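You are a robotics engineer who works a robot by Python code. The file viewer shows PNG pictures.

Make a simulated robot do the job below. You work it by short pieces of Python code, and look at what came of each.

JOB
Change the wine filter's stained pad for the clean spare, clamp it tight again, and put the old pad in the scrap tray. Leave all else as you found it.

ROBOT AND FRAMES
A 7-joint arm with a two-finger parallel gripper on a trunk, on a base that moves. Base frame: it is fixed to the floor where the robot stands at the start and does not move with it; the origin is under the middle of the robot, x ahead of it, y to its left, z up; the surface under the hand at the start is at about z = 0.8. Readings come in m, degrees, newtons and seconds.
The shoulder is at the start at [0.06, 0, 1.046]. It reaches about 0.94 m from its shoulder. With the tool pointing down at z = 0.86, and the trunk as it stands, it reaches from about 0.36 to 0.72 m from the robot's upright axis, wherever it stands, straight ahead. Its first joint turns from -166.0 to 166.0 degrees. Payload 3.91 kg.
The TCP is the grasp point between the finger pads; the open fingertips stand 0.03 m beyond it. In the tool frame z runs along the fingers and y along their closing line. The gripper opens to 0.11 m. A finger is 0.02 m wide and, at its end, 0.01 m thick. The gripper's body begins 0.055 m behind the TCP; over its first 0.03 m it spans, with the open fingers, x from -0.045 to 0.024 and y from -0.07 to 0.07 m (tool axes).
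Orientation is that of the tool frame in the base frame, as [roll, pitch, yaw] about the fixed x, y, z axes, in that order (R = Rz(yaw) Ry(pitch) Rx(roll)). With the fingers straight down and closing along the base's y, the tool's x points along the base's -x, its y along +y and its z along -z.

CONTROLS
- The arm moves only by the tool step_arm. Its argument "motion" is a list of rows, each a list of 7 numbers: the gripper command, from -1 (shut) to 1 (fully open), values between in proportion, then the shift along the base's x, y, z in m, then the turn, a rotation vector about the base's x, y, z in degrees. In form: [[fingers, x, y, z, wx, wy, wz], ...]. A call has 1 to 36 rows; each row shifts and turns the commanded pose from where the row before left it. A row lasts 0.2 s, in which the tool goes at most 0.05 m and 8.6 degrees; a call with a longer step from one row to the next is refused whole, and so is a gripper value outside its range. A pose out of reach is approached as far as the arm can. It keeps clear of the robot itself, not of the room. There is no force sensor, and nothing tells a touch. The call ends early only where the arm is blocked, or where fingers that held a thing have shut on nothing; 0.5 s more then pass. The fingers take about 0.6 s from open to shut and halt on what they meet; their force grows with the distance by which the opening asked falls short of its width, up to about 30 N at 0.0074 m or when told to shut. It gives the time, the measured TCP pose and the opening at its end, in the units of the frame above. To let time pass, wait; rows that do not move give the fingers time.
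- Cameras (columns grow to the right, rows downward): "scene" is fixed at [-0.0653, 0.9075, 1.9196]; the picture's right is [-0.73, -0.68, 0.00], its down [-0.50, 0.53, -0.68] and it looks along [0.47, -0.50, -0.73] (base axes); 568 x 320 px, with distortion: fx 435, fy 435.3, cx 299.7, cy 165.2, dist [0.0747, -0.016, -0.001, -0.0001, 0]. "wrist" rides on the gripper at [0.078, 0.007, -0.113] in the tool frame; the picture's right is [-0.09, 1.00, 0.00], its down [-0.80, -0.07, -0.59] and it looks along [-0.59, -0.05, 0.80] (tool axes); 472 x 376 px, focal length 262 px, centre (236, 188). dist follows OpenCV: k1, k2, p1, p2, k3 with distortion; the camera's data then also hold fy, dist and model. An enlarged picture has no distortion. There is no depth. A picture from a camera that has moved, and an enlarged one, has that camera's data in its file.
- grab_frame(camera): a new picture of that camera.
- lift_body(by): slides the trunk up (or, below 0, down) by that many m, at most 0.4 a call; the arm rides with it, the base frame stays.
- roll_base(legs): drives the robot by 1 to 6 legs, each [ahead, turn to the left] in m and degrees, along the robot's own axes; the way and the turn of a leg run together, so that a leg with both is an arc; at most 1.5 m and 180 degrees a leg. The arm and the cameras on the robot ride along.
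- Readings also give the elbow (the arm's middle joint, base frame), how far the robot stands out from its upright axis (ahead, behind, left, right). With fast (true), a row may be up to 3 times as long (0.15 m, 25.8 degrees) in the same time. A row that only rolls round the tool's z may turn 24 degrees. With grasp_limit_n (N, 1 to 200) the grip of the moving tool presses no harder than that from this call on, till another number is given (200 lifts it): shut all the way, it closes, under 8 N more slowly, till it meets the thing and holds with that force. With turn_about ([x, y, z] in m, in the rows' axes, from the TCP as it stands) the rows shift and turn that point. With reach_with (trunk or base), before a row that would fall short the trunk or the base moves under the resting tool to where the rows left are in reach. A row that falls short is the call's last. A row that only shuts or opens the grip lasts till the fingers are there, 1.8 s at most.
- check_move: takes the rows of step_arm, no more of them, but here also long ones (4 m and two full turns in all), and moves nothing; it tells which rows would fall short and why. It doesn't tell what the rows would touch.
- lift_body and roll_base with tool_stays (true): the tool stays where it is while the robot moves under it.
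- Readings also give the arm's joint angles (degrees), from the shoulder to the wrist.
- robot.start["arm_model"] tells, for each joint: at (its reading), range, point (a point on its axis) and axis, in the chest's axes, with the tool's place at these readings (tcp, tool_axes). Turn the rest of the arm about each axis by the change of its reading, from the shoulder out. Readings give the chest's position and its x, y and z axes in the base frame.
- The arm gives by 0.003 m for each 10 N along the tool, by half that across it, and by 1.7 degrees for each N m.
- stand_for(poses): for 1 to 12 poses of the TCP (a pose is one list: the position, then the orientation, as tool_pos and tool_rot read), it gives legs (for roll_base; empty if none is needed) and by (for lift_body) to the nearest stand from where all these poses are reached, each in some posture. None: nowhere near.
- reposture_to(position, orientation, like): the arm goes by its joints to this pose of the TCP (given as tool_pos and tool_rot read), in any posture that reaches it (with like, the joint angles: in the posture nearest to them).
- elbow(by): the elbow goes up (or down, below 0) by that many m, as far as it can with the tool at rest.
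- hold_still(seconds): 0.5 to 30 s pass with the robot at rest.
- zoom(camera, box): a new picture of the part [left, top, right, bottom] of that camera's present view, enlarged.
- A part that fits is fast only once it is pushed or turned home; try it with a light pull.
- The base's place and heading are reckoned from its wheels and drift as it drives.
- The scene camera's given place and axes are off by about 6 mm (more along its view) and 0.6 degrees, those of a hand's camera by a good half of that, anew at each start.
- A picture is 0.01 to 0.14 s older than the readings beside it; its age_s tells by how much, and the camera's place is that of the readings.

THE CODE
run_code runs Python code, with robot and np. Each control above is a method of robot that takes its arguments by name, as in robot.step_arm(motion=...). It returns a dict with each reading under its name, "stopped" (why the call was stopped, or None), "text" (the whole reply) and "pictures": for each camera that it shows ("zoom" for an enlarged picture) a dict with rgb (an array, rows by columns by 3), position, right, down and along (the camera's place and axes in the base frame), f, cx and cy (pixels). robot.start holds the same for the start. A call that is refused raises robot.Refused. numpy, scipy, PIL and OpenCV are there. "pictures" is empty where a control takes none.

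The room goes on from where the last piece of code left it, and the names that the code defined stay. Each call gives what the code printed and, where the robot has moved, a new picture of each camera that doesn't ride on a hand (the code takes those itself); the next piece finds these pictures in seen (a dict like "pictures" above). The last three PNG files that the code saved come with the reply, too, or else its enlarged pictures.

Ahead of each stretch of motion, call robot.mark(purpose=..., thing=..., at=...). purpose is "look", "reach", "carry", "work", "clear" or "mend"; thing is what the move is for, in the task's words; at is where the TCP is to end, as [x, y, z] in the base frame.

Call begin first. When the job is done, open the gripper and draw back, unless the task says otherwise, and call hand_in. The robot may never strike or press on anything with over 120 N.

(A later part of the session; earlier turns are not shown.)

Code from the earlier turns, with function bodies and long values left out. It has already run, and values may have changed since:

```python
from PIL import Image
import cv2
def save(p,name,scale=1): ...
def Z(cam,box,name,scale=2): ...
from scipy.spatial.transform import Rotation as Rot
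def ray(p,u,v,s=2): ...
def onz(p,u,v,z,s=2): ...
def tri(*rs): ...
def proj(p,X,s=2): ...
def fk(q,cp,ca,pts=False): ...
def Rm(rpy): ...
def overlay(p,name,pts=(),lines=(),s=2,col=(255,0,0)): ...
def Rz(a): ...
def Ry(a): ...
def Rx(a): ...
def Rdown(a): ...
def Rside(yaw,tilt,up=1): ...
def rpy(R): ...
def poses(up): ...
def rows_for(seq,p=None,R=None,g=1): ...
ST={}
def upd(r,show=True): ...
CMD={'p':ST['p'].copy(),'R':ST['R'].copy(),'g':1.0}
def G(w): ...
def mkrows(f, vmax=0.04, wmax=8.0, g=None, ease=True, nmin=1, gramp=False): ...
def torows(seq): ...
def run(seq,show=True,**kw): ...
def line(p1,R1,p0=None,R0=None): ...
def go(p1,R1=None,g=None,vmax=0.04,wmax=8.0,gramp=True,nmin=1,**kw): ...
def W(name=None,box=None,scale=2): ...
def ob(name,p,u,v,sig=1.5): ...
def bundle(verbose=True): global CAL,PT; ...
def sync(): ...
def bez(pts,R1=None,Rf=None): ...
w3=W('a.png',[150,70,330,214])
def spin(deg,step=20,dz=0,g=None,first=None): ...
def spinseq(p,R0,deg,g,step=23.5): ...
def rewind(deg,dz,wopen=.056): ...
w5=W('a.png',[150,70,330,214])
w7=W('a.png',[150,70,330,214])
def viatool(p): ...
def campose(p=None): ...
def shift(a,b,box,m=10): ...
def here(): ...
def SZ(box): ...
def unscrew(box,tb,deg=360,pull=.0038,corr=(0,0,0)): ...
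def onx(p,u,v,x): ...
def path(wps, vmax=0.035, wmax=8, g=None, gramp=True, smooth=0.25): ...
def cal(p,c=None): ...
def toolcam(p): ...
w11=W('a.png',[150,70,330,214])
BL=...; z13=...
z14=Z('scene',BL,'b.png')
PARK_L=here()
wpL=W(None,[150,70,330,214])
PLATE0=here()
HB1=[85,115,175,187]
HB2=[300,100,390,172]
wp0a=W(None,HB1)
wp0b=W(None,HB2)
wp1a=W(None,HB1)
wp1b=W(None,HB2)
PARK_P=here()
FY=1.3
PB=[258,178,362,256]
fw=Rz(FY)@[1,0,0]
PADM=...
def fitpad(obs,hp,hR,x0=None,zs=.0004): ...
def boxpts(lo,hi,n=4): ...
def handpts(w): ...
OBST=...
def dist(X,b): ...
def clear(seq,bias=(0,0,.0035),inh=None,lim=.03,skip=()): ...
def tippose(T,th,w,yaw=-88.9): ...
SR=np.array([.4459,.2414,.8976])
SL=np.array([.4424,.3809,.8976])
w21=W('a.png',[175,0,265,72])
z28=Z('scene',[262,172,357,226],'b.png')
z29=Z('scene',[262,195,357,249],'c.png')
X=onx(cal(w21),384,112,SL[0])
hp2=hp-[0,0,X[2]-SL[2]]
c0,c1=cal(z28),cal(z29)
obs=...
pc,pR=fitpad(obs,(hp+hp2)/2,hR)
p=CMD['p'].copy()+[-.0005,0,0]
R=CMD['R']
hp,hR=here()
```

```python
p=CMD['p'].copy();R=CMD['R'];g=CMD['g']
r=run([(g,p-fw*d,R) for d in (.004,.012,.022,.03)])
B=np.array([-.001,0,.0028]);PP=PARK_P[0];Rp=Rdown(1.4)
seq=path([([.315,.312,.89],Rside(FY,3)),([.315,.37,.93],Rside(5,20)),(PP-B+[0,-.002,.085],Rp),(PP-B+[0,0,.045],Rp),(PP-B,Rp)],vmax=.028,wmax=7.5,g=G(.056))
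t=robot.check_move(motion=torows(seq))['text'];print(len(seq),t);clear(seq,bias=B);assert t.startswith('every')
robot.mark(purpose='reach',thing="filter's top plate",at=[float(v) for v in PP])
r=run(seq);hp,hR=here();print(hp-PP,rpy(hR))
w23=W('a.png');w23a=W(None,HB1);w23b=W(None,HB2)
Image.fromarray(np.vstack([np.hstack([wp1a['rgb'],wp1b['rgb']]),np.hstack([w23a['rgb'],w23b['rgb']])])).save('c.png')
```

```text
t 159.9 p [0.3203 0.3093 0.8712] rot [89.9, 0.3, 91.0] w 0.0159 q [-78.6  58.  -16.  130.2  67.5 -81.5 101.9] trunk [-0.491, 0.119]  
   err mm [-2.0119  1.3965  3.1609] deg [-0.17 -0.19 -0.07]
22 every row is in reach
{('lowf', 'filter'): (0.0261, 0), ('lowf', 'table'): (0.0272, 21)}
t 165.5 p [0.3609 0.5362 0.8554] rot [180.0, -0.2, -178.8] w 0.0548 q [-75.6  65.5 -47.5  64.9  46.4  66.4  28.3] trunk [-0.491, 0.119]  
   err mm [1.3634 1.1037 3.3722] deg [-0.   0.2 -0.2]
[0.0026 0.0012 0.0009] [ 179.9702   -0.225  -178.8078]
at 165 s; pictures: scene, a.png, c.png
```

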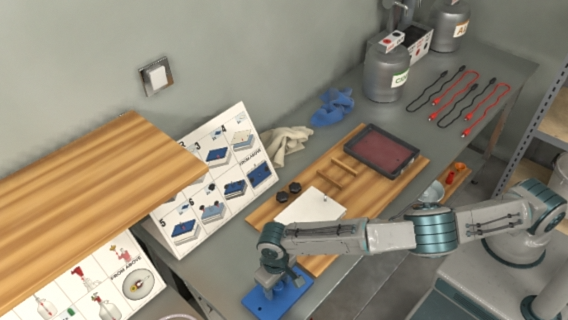

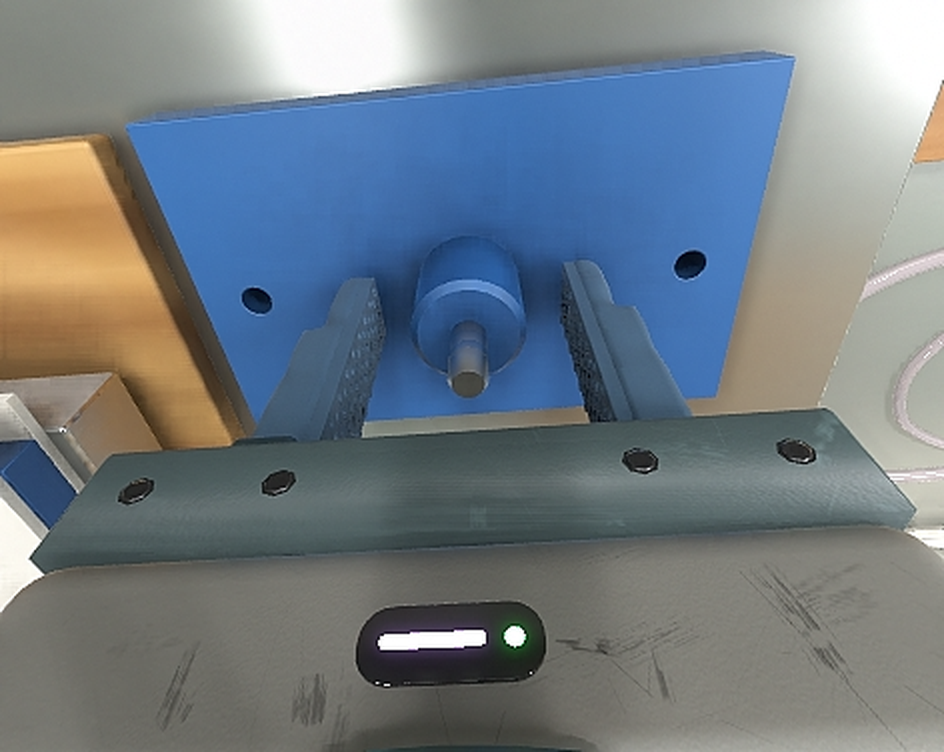

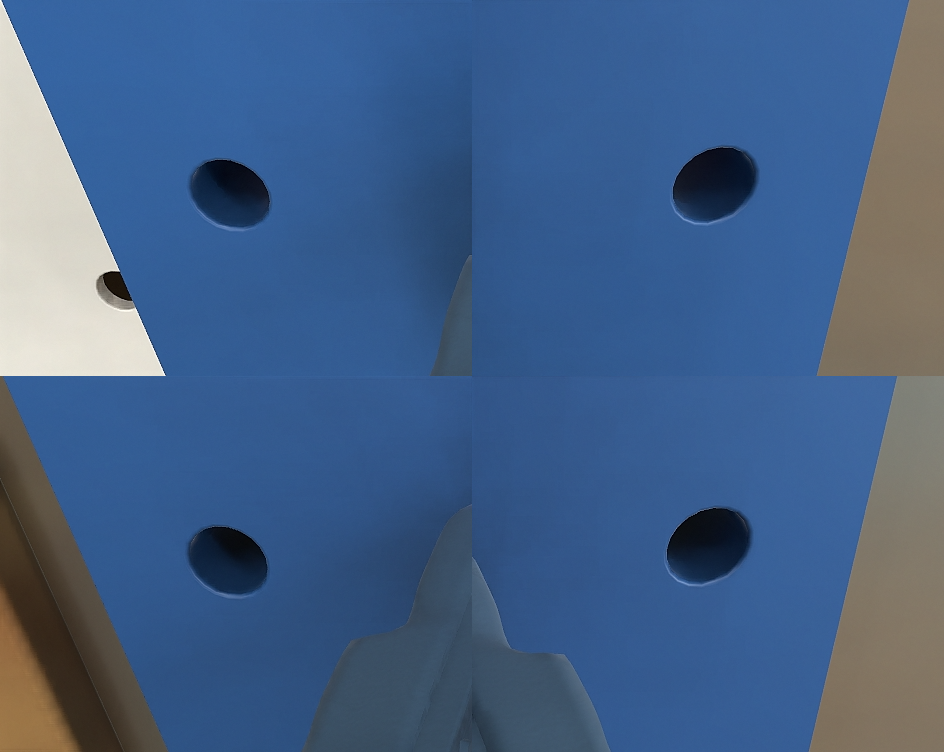

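```python
p=CMD['p']+[-.0016,-.0007,-.0005];R=CMD['R']
r=run([(G(.041),p,R),(-1,p,R)]);print(here()[0]-PP)
robot.mark(purpose='carry',thing="filter's top plate",at=[.4448,.3115,.924])
B=np.array([.0005,0,.0028]);pg=np.array([.4445,.3113,.9625])
seq=path([([p[0],p[1],.972],R),(pg-B+[0,0,.018],R),(pg-B,R)],vmax=.03)
PL=(np.array([0,0,.0535]),np.diag([-1.,1,-1]))
t=robot.check_move(motion=torows(seq))['text'];print(len(seq),t);clear(seq,bias=B,inh=PL);assert t.startswith('every')
r=run(seq);hp,hR=here();print(hp,rpy(hR),hp-CMD['p'])
w24=W('a.png');w24a=W(None,HB1);w24b=W(None,HB2);z32=Z('scene',[252,180,367,245],'b.png')
Image.fromarray(np.vstack([np.hstack([wp1a['rgb'],wp1b['rgb']]),np.hstack([w24a['rgb'],w24b['rgb']])])).save('c.png')
```

```text
t 166.2 p [0.3591 0.5339 0.8563] rot [180.0, -0.2, -178.8] w 0.0313 q [-75.8  65.3 -47.4  65.5  46.3  66.1  28. ] trunk [-0.491, 0.119]  
   err mm [ 1.1634 -0.4963  4.7722] deg [-0.   0.2 -0.2]
[ 0.0007 -0.0015  0.0007]
13 every row is in reach
{('pad', 'table'): (0.0142, 0), ('pad', 'board'): (0.0125, 0), ('pad', 'studL'): (0.0082, 12), ('pad', 'studR'): (0.0081, 12)}
t 169.4 p [0.4436 0.3111 0.9608] rot [-179.8, -0.1, -178.7] w 0.0313 q [-66.1  46.1 -53.6  88.4  39.8  64.5   2.9] trunk [-0.491, 0.119]  
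   err mm [-0.4 -0.2  1.1] deg [-0.2  0.1 -0.1]
[0.4442 0.311  0.961 ] [-179.8333   -0.0195 -178.7182] [ 0.0002 -0.0003  0.0013]
at 169 s; pictures: scene, a.png, b.png, c.png
```

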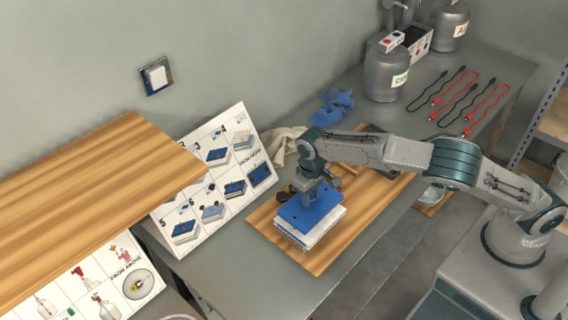

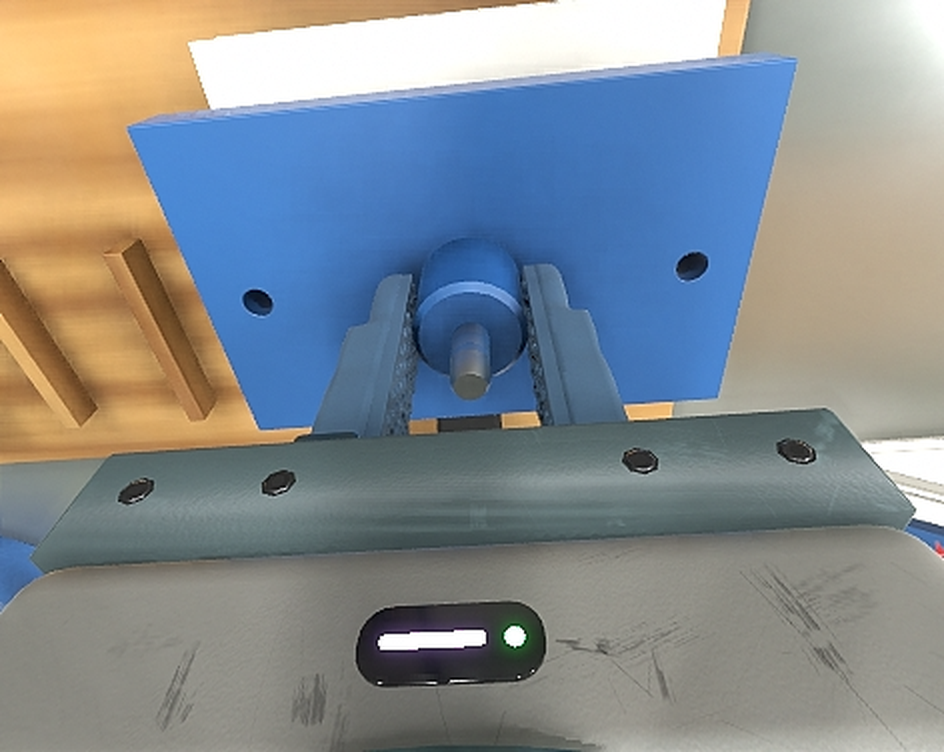

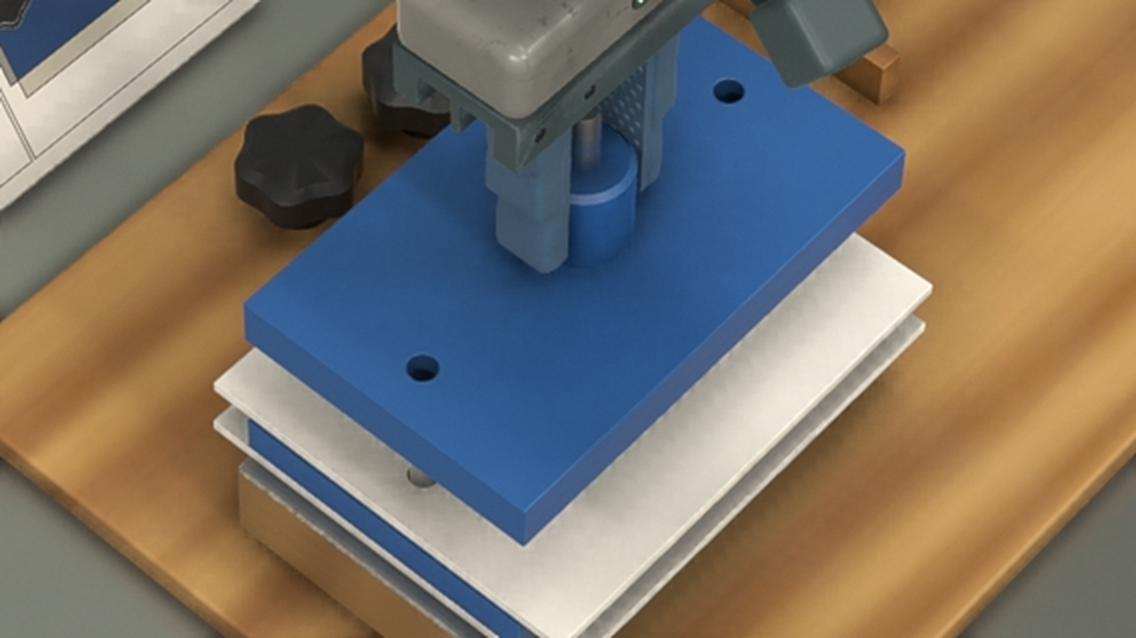

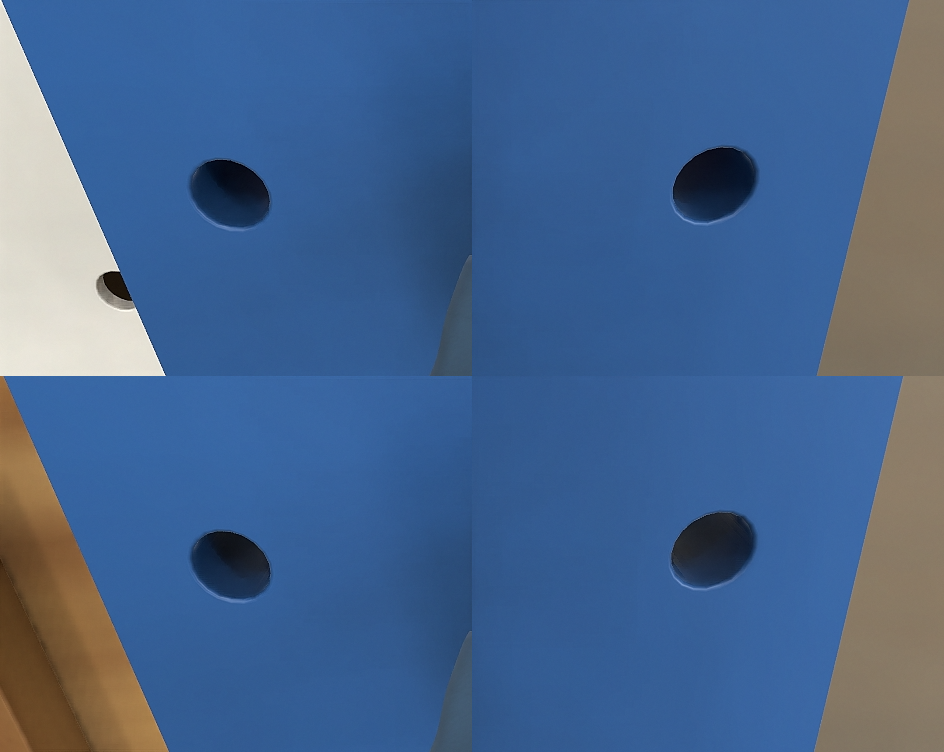

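```python
for n,(wp,a,b,Sx) in dict(R=(w24a,(231,190),(729,91),SR),L=(w24b,(242,175),(422.5,367.5),SL)).items():
    X,e=tri(ray(cal(wp),*a,1),ray(cal(z32),*b));zt=hp[2]-(PLATE0[0][2]-.8868)-.0007
    print(n,(X-Sx)*1000,e,'wrist',(onz(cal(wp),*a,zt,1)-Sx)*1000,'scene',(onz(cal(z32),*b,zt)-Sx)*1000)
print('ref studs',(onz(cal(wp0a),204,235,.8976,1)-SR)*1000,(onz(cal(wp0b),277,222,.8976,1)-SL)*1000)
print('pad corner',onz(cal(w24),188,43,.8687),onz(cal(z32),932,286,.8687))
```

```text
R [-0.7904  0.7436 26.3175] [0.0006, 0.0006] wrist [-1.0034  0.4275 25.4181] scene [ 0.3383 -0.0279 25.4181]
L [-0.4995  0.0132 24.8988] [0.0006, 0.0006] wrist [-1.4228 -0.3342 25.4181] scene [-0.0825  0.1595 25.4181]
ref studs [-0.4638  1.6536  0.    ] [-0.2487  0.395   0.    ]
pad corner [0.3755 0.2213 0.8687] [0.3769 0.2212 0.8687]
at 169 s; pictures: none, as the robot has not moved
```

```python
p=CMD['p'].copy();R=CMD['R'];z0=hp[2]
r=run([(-1,p+[0,0,-z],R) for z in (.002,.005,.008,.011,.0135)]);hp,hR=here();print(hp,rpy(hR))
if z0-hp[2]>.0105:
    r=run([(-1,p+[0,0,-z],R) for z in (.017,.023,.029,.034,.037,.039)]);hp,hR=here();print(hp,rpy(hR))
w25=W('a.png');w25a=W(None,HB1);w25b=W(None,HB2);z33=Z('scene',PB,'b.png')
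Image.fromarray(np.vstack([np.hstack([wp0a['rgb'],wp0b['rgb']]),np.hstack([w25a['rgb'],w25b['rgb']])])).save('c.png')
```

```text
t 171.0 p [0.4444 0.3112 0.9478] rot [-179.9, -0.2, -178.7] w 0.0313 q [-65.7  47.  -52.7  88.9  40.4  63.2   2.6] trunk [-0.491, 0.119]  
   err mm [ 0.4 -0.1  1.6] deg [-0.1  0.2 -0.1]
[0.4447 0.3113 0.948 ] [-179.8449   -0.1142 -178.7294]
t 172.4 p [0.4435 0.3121 0.9252] rot [-180.0, -0.3, -178.8] w 0.0313 q [-64.8  48.4 -51.   89.9  41.6  60.9   1.8] trunk [-0.491, 0.119]  
   err mm [-0.5  0.8  4.5] deg [-0.01  0.3  -0.2 ]
[0.444  0.3123 0.9251] [-179.9597   -0.22   -178.7969]
at 172 s; pictures: scene, a.png, b.png, c.png
```

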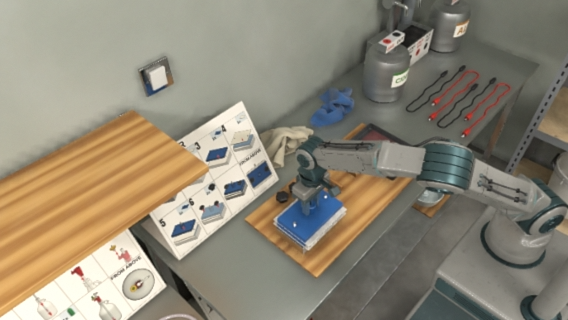

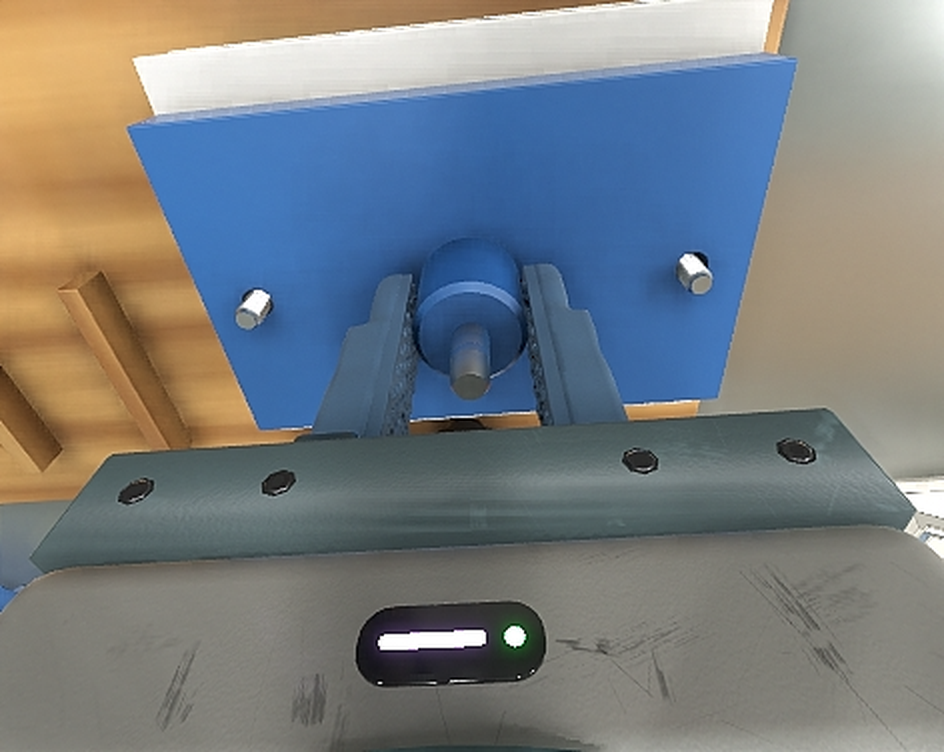

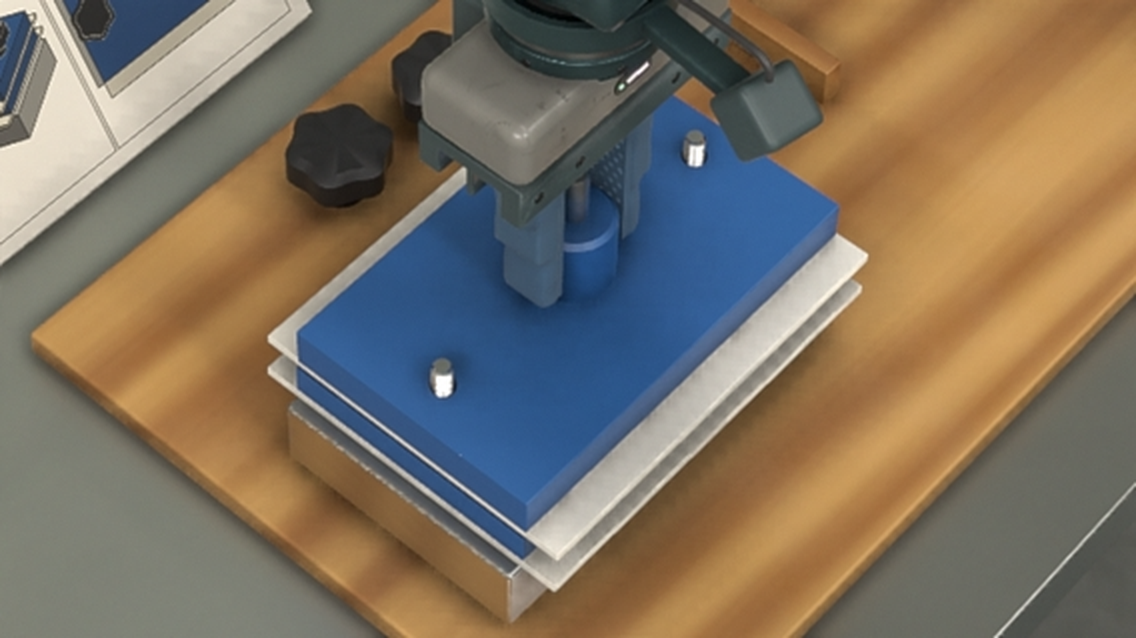

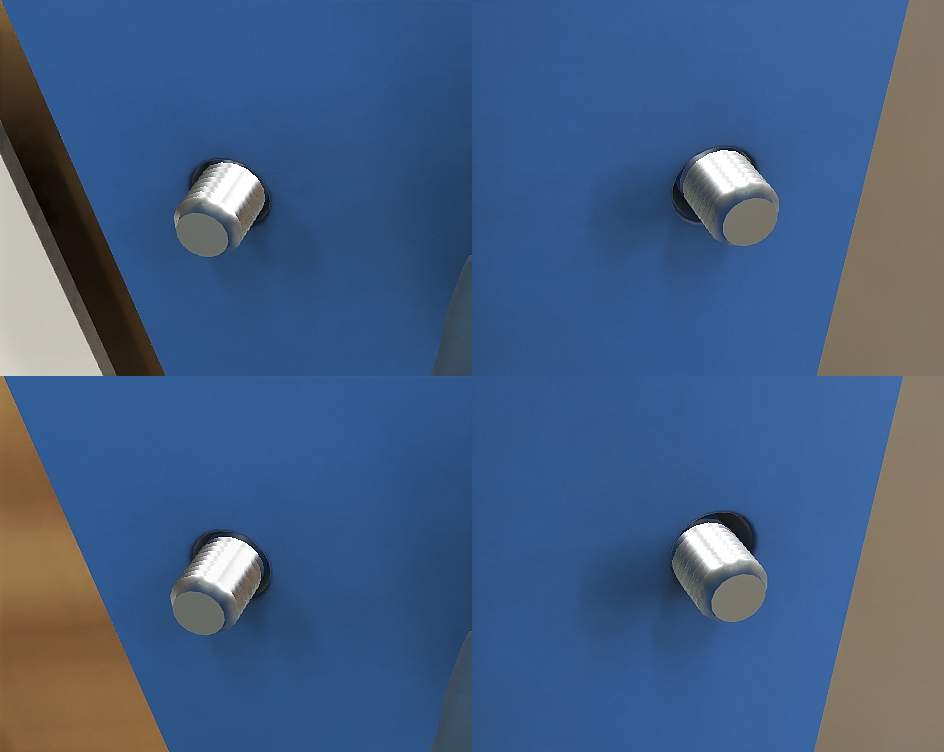

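```python
g=G(.055)
robot.mark(purpose='clear',thing="filter's top plate",at=[.444,.312,.985])
run([(g,CMD['p']+[0,0,.002],CMD['R']),(g,CMD['p']+[0,0,.002],CMD['R'])])
B=np.array([.0012,0,.003]);PK=PARK_L[0]
seq=path([([.444,.311,.98],Rdown(12)),([.52,.306,.995],Rdown(65)),(PK-B+[0,0,.085],Rdown(118)),(PK-B+[0,0,.035],Rdown(120)),(PK-B,Rdown(120))],vmax=.024,wmax=8.4)
t=robot.check_move(motion=torows(seq))['text'];print(len(seq),t);assert t.startswith('every')
robot.mark(purpose='reach',thing="filter's left clamp knob",at=[float(v) for v in PK])
r=run(seq);hp,hR=here();print(hp-PK,rpy(hR))
KB=[150,70,330,214]
w26=W('a.png',KB);z34=Z('scene',[262,178,357,232],'b.png')
print(shift(wpL,w26,(250,230,640,650),m=20))
```

```text
t 172.9 p [0.4437 0.3114 0.9247] rot [179.8, -0.3, -178.7] w 0.0555 q [-64.7  48.2 -50.8  90.2  41.8  60.6   1.5] trunk [-0.491, 0.119]  
   err mm [-0.3  0.1  2. ] deg [ 0.19  0.3  -0.1 ]
20 every row is in reach
t 177.3 p [0.576  0.3023 0.8516] rot [179.5, 0.0, -60.1] w 0.0555 q [ -37.5   62.7  -26.1   57.7   25.8   63.6 -106.8] trunk [-0.491, 0.119]  
   err mm [2.9094 0.6045 2.0118] deg [-0.25  0.43 -0.1 ]
[ 0.0006  0.0007 -0.0009] [179.4728   0.1027 -60.1167]
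(array([4.25, 2.  ]), 0.99)
at 177 s; pictures: scene, a.png, b.png
```

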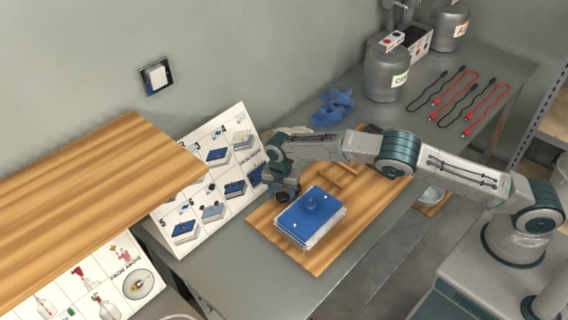

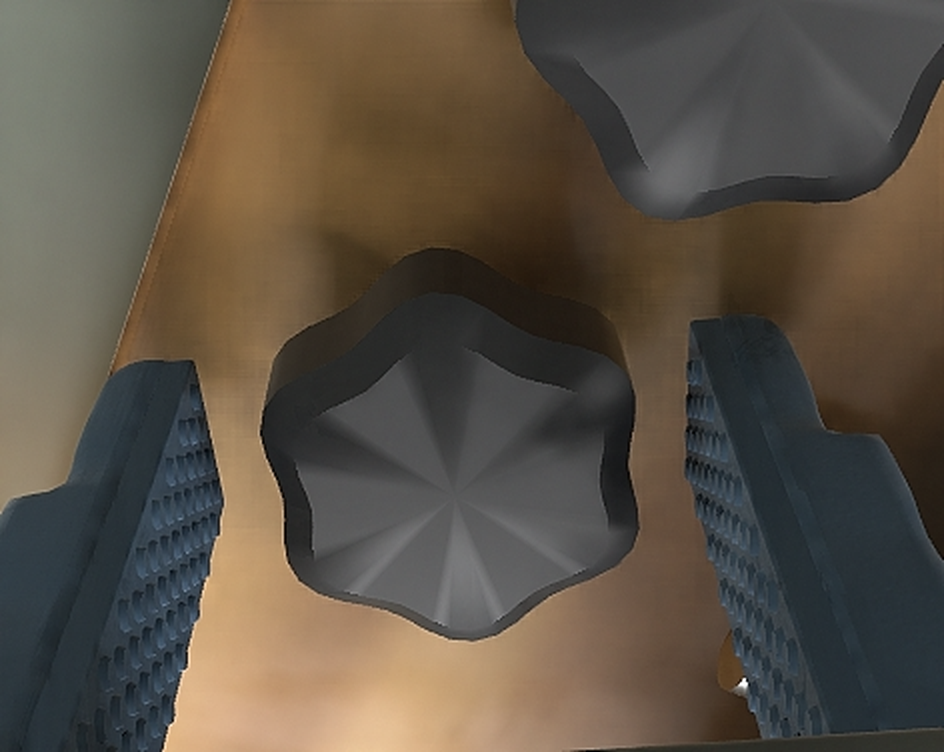

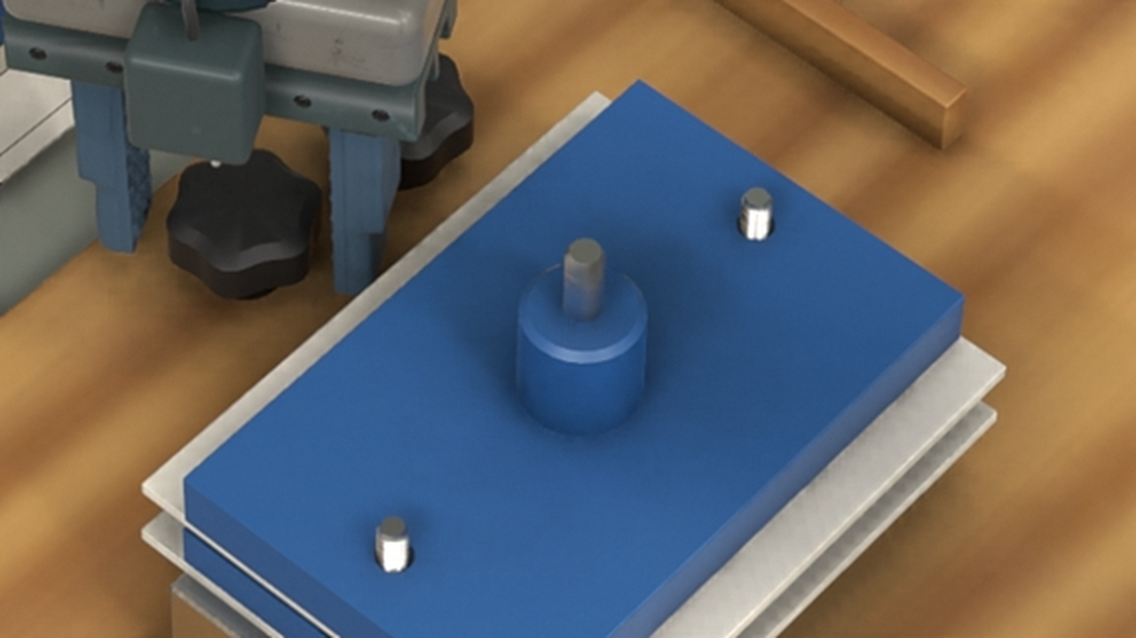

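```python
r=run([(-1,CMD['p'],CMD['R'])])
robot.mark(purpose='carry',thing="filter's left clamp knob",at=[.4422,.3812,.933])
B=np.array([0,0,.0022]);pg=np.array([.4422,.3812,.9455])
seq=path([([.57,.305,.945],Rdown(135)),([.50,.37,.965],Rdown(185)),(pg-B+[0,0,.018],Rdown(213)),(pg-B,Rdown(215))],vmax=.022,wmax=8)
t=robot.check_move(motion=torows(seq))['text'];print(len(seq),t);assert t.startswith('every')
OBST['boss']=((.427,.295,0),(.461,.328,.941));OBST['plate']=((.387,.222,0),(.501,.401,.887))
print(min(dist(boxpts((-.022,-.022,-.042),(.022,.022,-.012))+s[1]+B,OBST[k]) for s in seq for k in ('boss','plate','filter')));clear(seq,bias=B,skip=('knobs',))
r=run(seq);hp,hR=here();print(hp,rpy(hR),hp+hR@[0,0,.042]-SL)
w27=W('a.png',KB);z35=Z('scene',BL,'b.png')
print(shift(z14,z35,(560,300,630,420),m=20),proj(cal(z35),SL+[0,0,.02+hp[2]-.9376])-proj(cal(z35),SL+[0,0,.02]))
```

```text
t 177.9 p [0.5757 0.3024 0.851 ] rot [179.4, 0.1, -60.0] w 0.0407 q [ -37.5   62.8  -26.    57.4   25.7   63.9 -106.7] trunk [-0.491, 0.119]  
   err mm [2.6094 0.7045 1.4118] deg [-0.21  0.57  0.  ]
16 every row is in reach
0.01649999999999996
{('lowf', 'board'): (0.0228, 0), ('lowf', 'studL'): (0.0185, 15), ('lowf', 'plate'): (0.0295, 15)}
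t 181.6 p [0.4423 0.3817 0.9463] rot [-179.9, 0.0, 34.5] w 0.0407 q [ -32.4   41.8    9.6   78.8   -8.    58.7 -171. ] trunk [-0.491, 0.119]  
   err mm [0.1 0.5 3. ] deg [ 0.08  0.06 -0.5 ]
[0.4428 0.3828 0.9461] [-179.9229    0.0444   34.5386] [0.0004 0.0019 0.0065]
(array([ -4.25, -17.75]), 0.96) [ -0.0438 -20.9452]
at 182 s; pictures: scene, a.png, b.png
```

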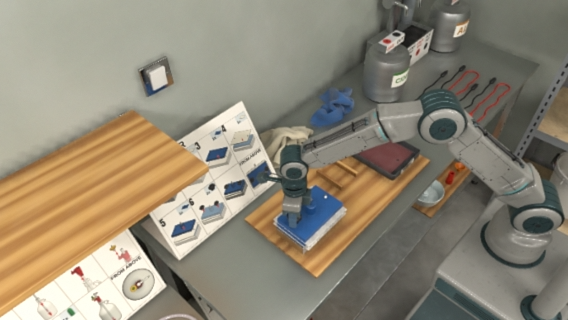

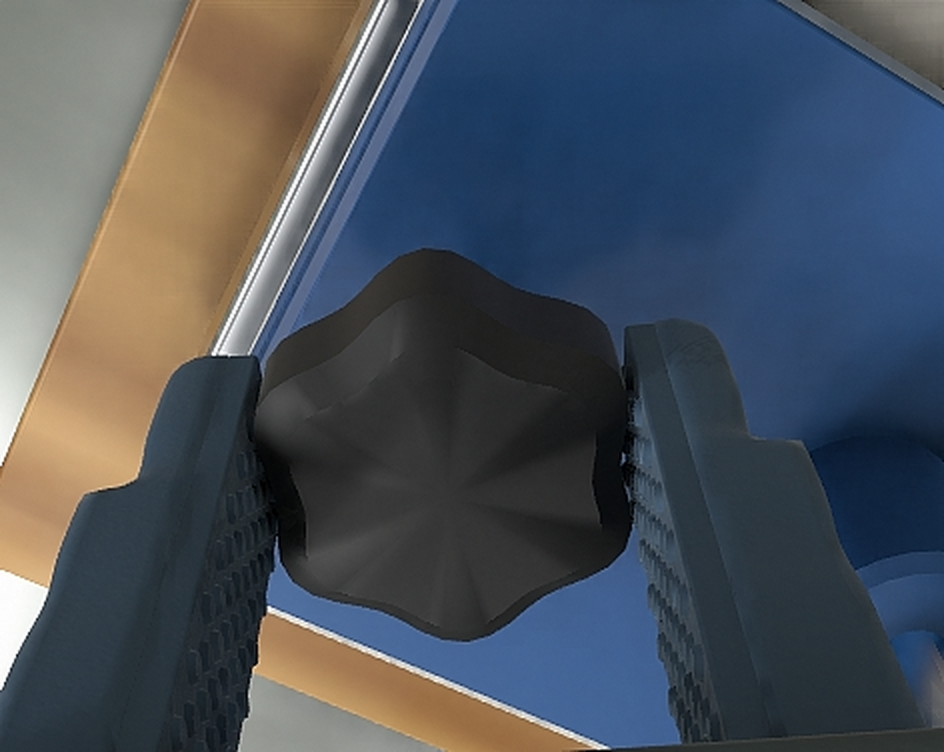

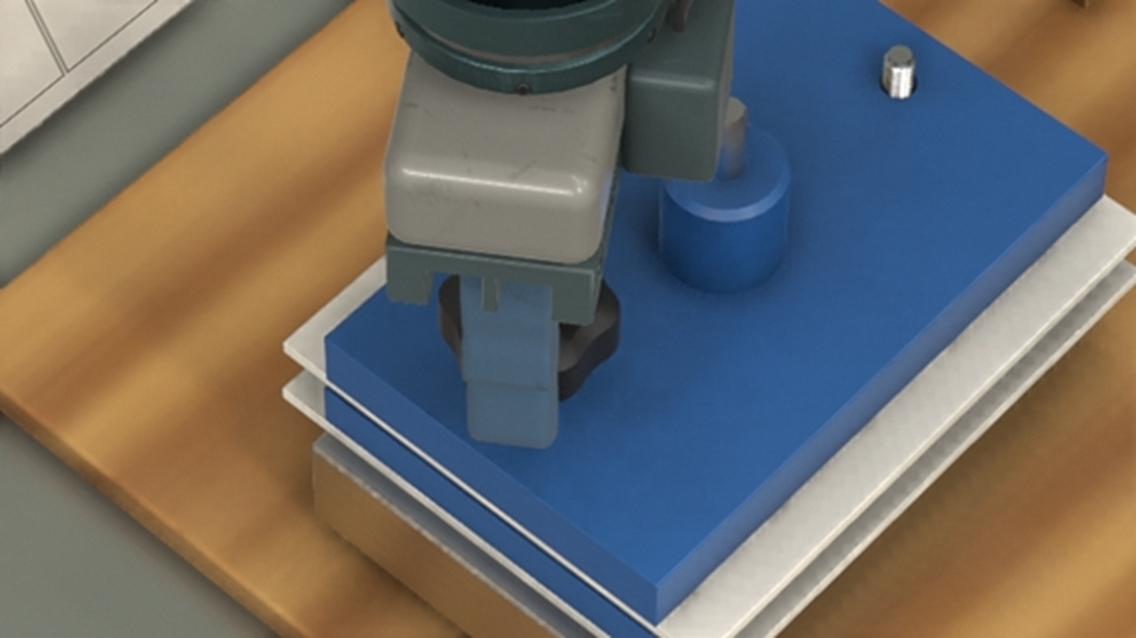

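```python
p=CMD['p']+[-.0004,-.0017,0];R=CMD['R']
r=run([(-1,p+[0,0,-z],R) for z in (.001,.004,.007,.010,.013,.015)]);hp,hR=here();print(hp,rpy(hR),hp+hR@[0,0,.042]-SL)
w28=W('a.png',KB);z36=Z('scene',BL,'b.png');print(shift(z13,z36,(560,320,630,445),m=20))
```

```text
t 183.0 p [0.4411 0.3816 0.9328] rot [179.9, 0.2, 34.7] w 0.0407 q [ -25.4   44.1   20.8   79.4  -17.5   58.5 -164.9] trunk [-0.491, 0.119]  
   err mm [-0.7  2.1  4.5] deg [-0.2   0.11 -0.3 ]
[0.4417 0.3814 0.9322] [179.9072   0.234   34.7219] [-0.0008  0.0003 -0.0074]
(array([ -3.5, -10. ]), 0.91)
at 183 s; pictures: scene, a.png, b.png
```

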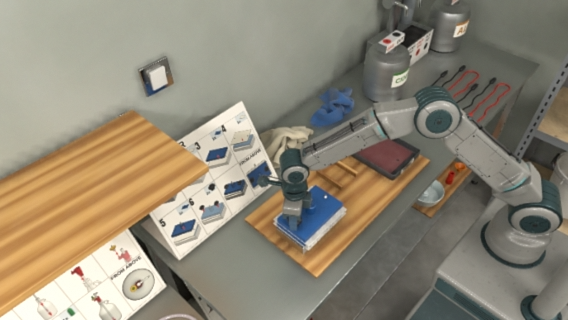

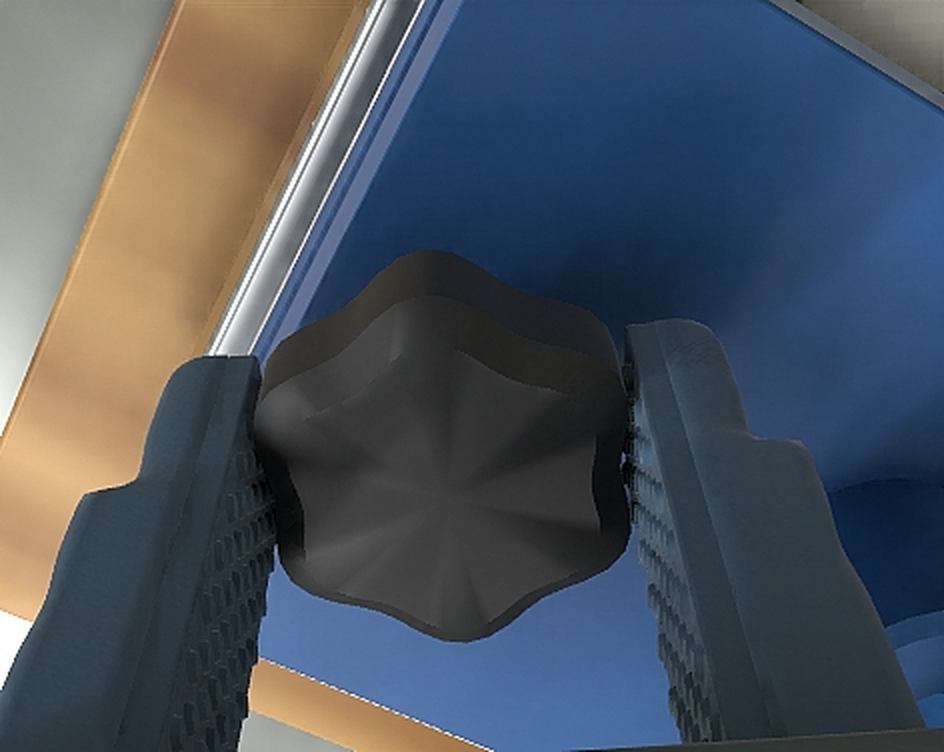

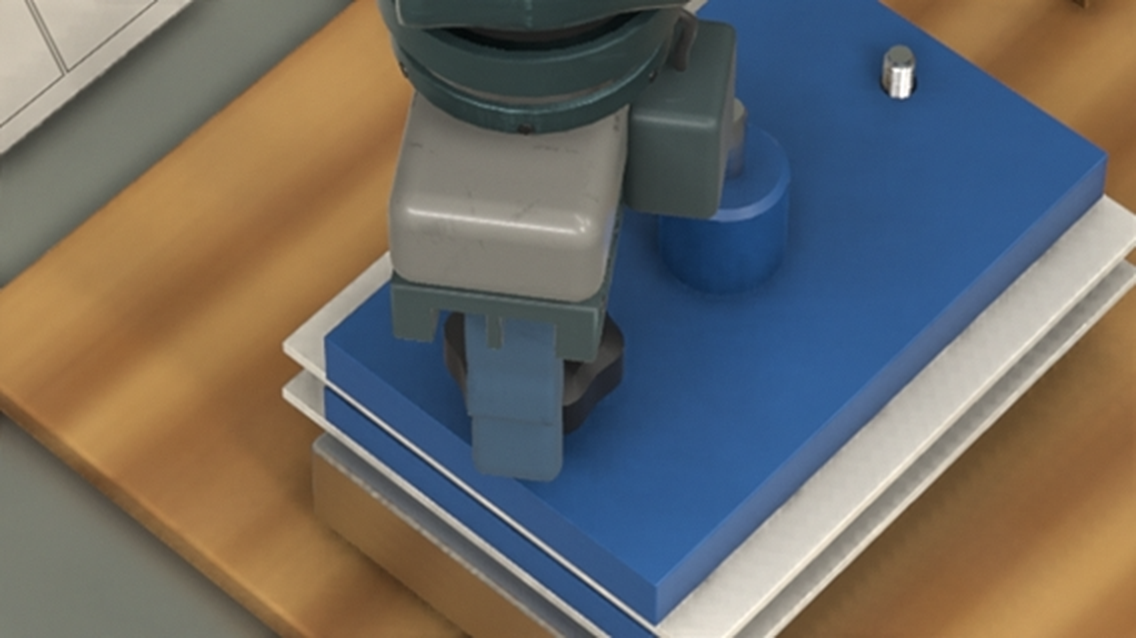

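```python
robot.mark(purpose='work',thing="filter's left clamp knob",at=[.4422,.3812,.927])
p=CMD['p']+[0,0,-.0014];R=CMD['R']
seq=[(-1,p,Rz(-6)@R)]+spinseq(p,Rz(-6)@R,-354,-1,20)
t=robot.check_move(motion=torows(seq))['text'];print(len(seq),t);assert t.startswith('every')
r=run(seq);hp,hR=here();print(hp,rpy(hR));inL=360
w29=W('a.png',KB);z37=Z('scene',BL,'b.png');print(shift(z36,z37,(470,400,572,460)),shift(z36,z37,(300,430,400,560)))
```

```text
20 every row is in reach
t 187.3 p [0.4414 0.3822 0.9312] rot [180.0, -0.2, 35.3] w 0.0404 q [-69.3  55.  -55.7  79.9  46.8  67.7 153.4] trunk [-0.491, 0.119]  
   err mm [-0.4  2.7  4.3] deg [ 0.12 -0.16  0.3 ]
[0.4421 0.3819 0.931 ] [179.9897  -0.1731  35.2782]
(array([1., 2.]), 0.98) (array([ 0.  , -0.25]), 1.0)
at 187 s; pictures: scene, a.png, b.png
```

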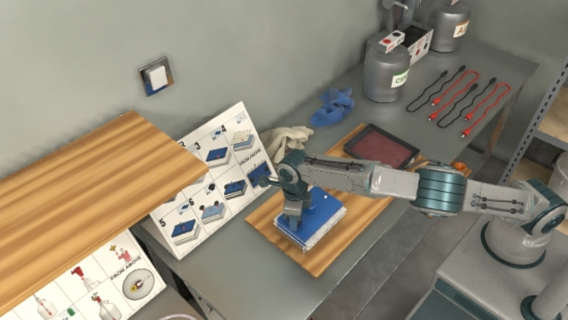

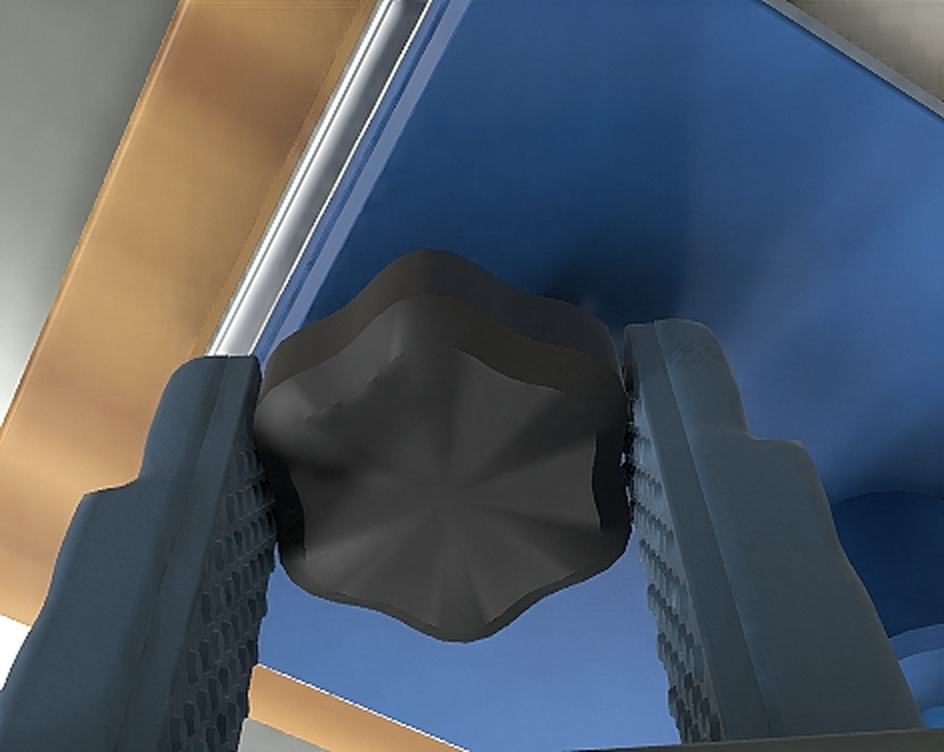

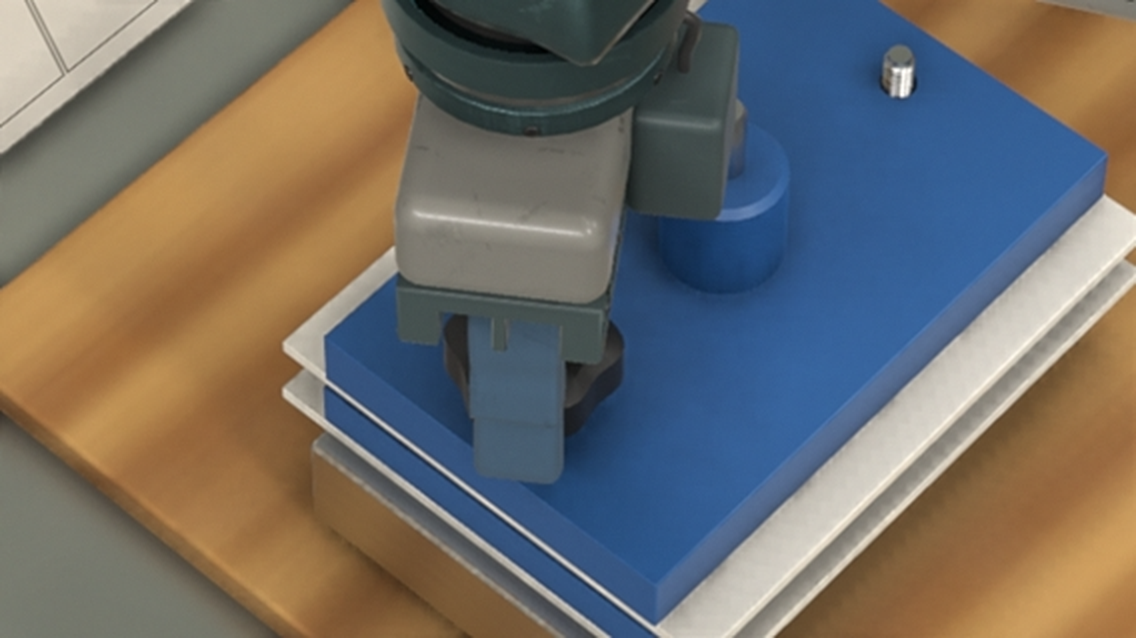

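```python
KT=(572,345,630,445)
print('vs z13',shift(z13,z36,KT),shift(z13,z37,KT))
def regrip(dp,deg=360):
    p=CMD['p']+dp;R=CMD['R'];g=G(.056)
    run([(g,p,R)]*(2 if np.any(dp) else 1)+spinseq(p,R,deg,g)+[(-1,p,Rz(deg)@R)],False)
    hp,hR=here();print('gripped',ST['w'],hp,hp-CMD['p'],rpy(hR))
def screw(deg,dz,step=22):
    p=CMD['p']+[0,0,dz];R=CMD['R']
    run([(-1,p,Rz(-8)@R)]+spinseq(p,Rz(-8)@R,-deg+8,-1,step),False)
    hp,hR=here();lag=Rot.from_matrix(hR@CMD['R'].T).as_rotvec(degrees=True)[2];print('screwed',ST['w'],hp,hp-CMD['p'],'lag',lag.round(2),'q7',ST['q'][6]);return lag
dp=np.array([0,.001,.001])
for i in range(2):
    regrip(dp);dp=np.zeros(3)
    lag=screw(360,-.0013);inL+=360
    zz=Z('scene',BL,'b.png');print(inL,'vs z13',shift(z13,zz,KT),'base',shift(z36,zz,(300,430,400,560)))
    if lag>.8 or abs(ST['w']-.0405)>.0007: break
w30=W('a.png',KB)
```

```text
vs z13 (array([ -1.25, -10.25]), 0.94) (array([-1.5 , -8.75]), 0.96)
gripped 0.0404 [0.4421 0.3811 0.9315] [0.0003 0.0006 0.0036] [179.9483   0.2836  34.8808]
screwed 0.0404 [0.4433 0.3815 0.93  ] [0.0015 0.001  0.0034] lag 0.2 q7 153.1
720 vs z13 (array([-1.75, -5.75]), 0.94) base (array([ 0.  , -0.25]), 1.0)
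gripped 0.0404 [0.4444 0.3823 0.9289] [0.0026 0.0018 0.0023] [179.8865   0.1526  34.8191]
screwed 0.0404 [0.444  0.3827 0.9284] [0.0022 0.0022 0.0031] lag -0.43 q7 153.7
1080 vs z13 (array([-3.25,  0.  ]), 0.91) base (array([-0.25, -0.5 ]), 0.99)
at 205 s; pictures: scene, b.png, a.png
```

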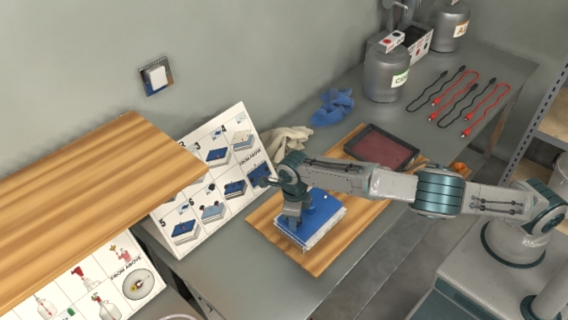

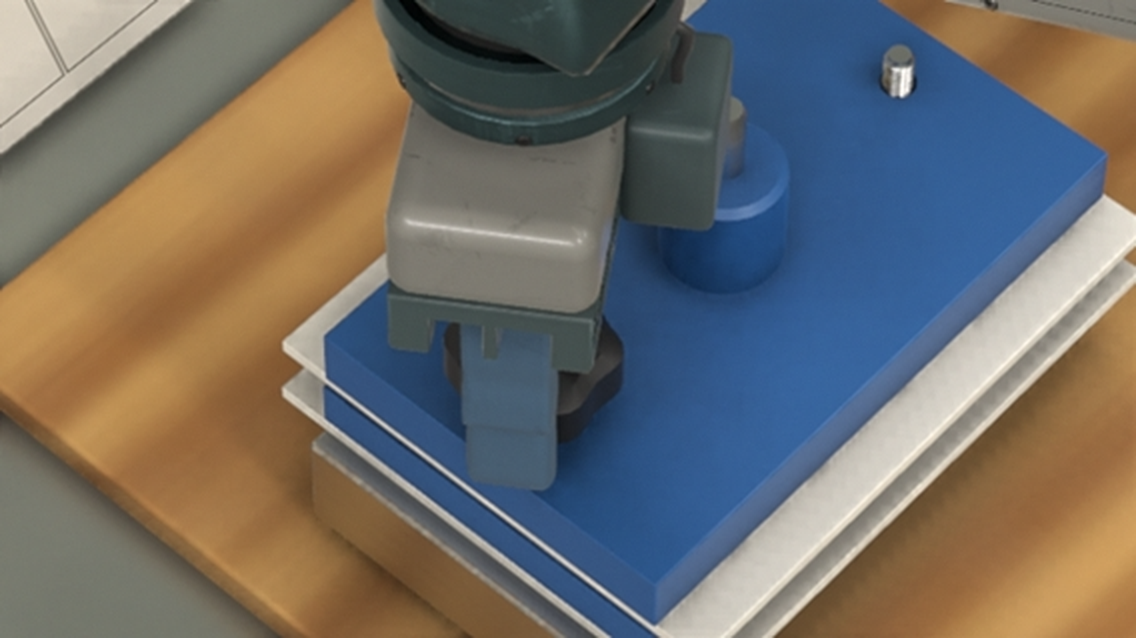

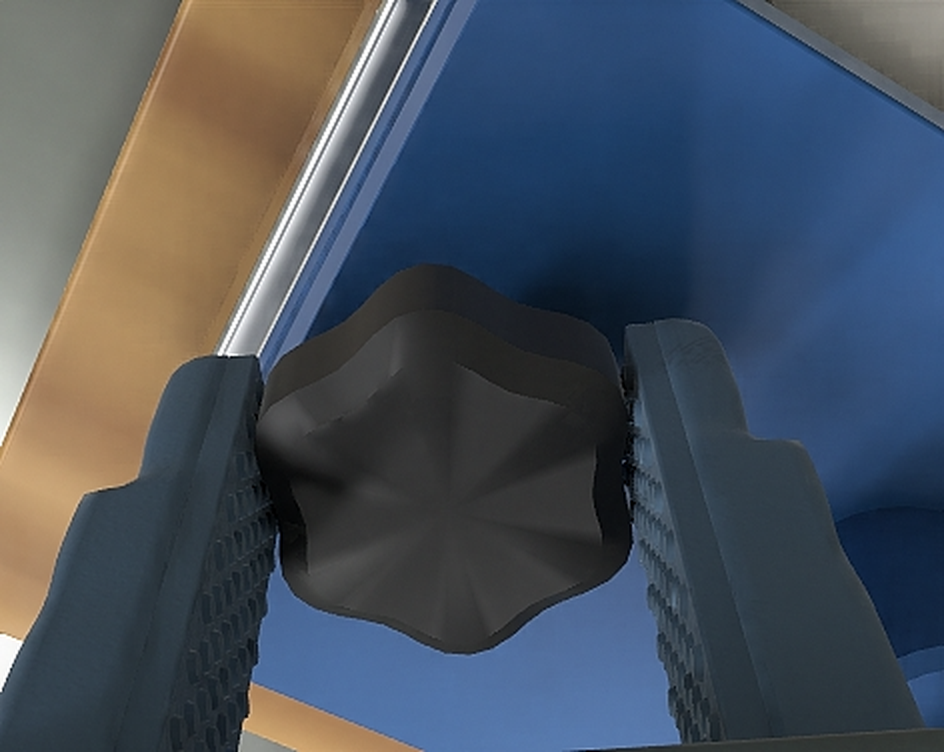

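```python
def knobmask(p):
    im=p['rgb'].astype(int);m=((im.max(2)<110)&(im[...,2]-im[...,0]<14)).astype(np.uint8)
    m=cv2.morphologyEx(m,cv2.MORPH_OPEN,np.ones((7,7),np.uint8));n,l=cv2.connectedComponents(m);return (l==l[250,223]).astype(np.uint8)
def knobpix(p):
    m=knobmask(p);ys,xs=np.nonzero(m);
    rows=slice(225,265);xm=np.mean([(np.nonzero(r_)[0][[0,-1]]).mean() for r_ in m[rows]])
    return np.array([2*xm+1,2*ys.max()+1])
print(knobpix(w11),knobpix(w5),knobpix(w7),knobpix(w3))
KOFF=np.array([447,491])-knobpix(w11)
def regrip2(ktop,deg=360,dp=(0,0,0)):
    p=CMD['p']+dp;R=CMD['R'];g=G(.056)
    run([(g,p,R)]*(2 if np.any(dp) else 1)+spinseq(p,R,deg,g),False)
    wk=W('c.png',KB);hp,hR=here();X=onz(cal(wk),*(knobpix(wk)+KOFF),ktop);e=X+[0,0,.0125]-hp;print('off mm',e*1000)
    assert np.abs(e).max()<.004
    if np.linalg.norm(e[:2])>.0009:
        p=p+e*[1,1,.5];run([(G(.047),p,CMD['R']),(-1,p,CMD['R'])],False)
    else: run([(-1,p,CMD['R'])],False)
    hp,hR=here();print('gripped',ST['w'],hp,hp-CMD['p'],rpy(hR))
regrip2(.9167,dp=np.array([-.0005,-.0003,.0005]))
lag=screw(250,-.001,18);inL+=250
w31=W('a.png',KB);z38=Z('scene',BL,'b.png');print(shift(z36,z38,(300,430,400,560)),shift(z36,z38,(870,30,930,110)))
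```

```text
[447.325 633.   ] [444.2 629. ] [453.3 629. ] [444.3 633. ]
off mm [-0.5931 -0.339   0.6724]
gripped 0.0406 [0.443 0.382 0.929] [0.0017 0.0018 0.0032] [179.7056   0.141   35.0991]
screwed 0.0406 [0.4423 0.3819 0.9282] [0.001  0.0017 0.0034] lag -0.37 q7 54.5
(array([ 0.  , -0.25]), 1.0) (array([ 0. , -0.5]), 0.99)
at 214 s; pictures: scene, c.png, a.png, b.png
```

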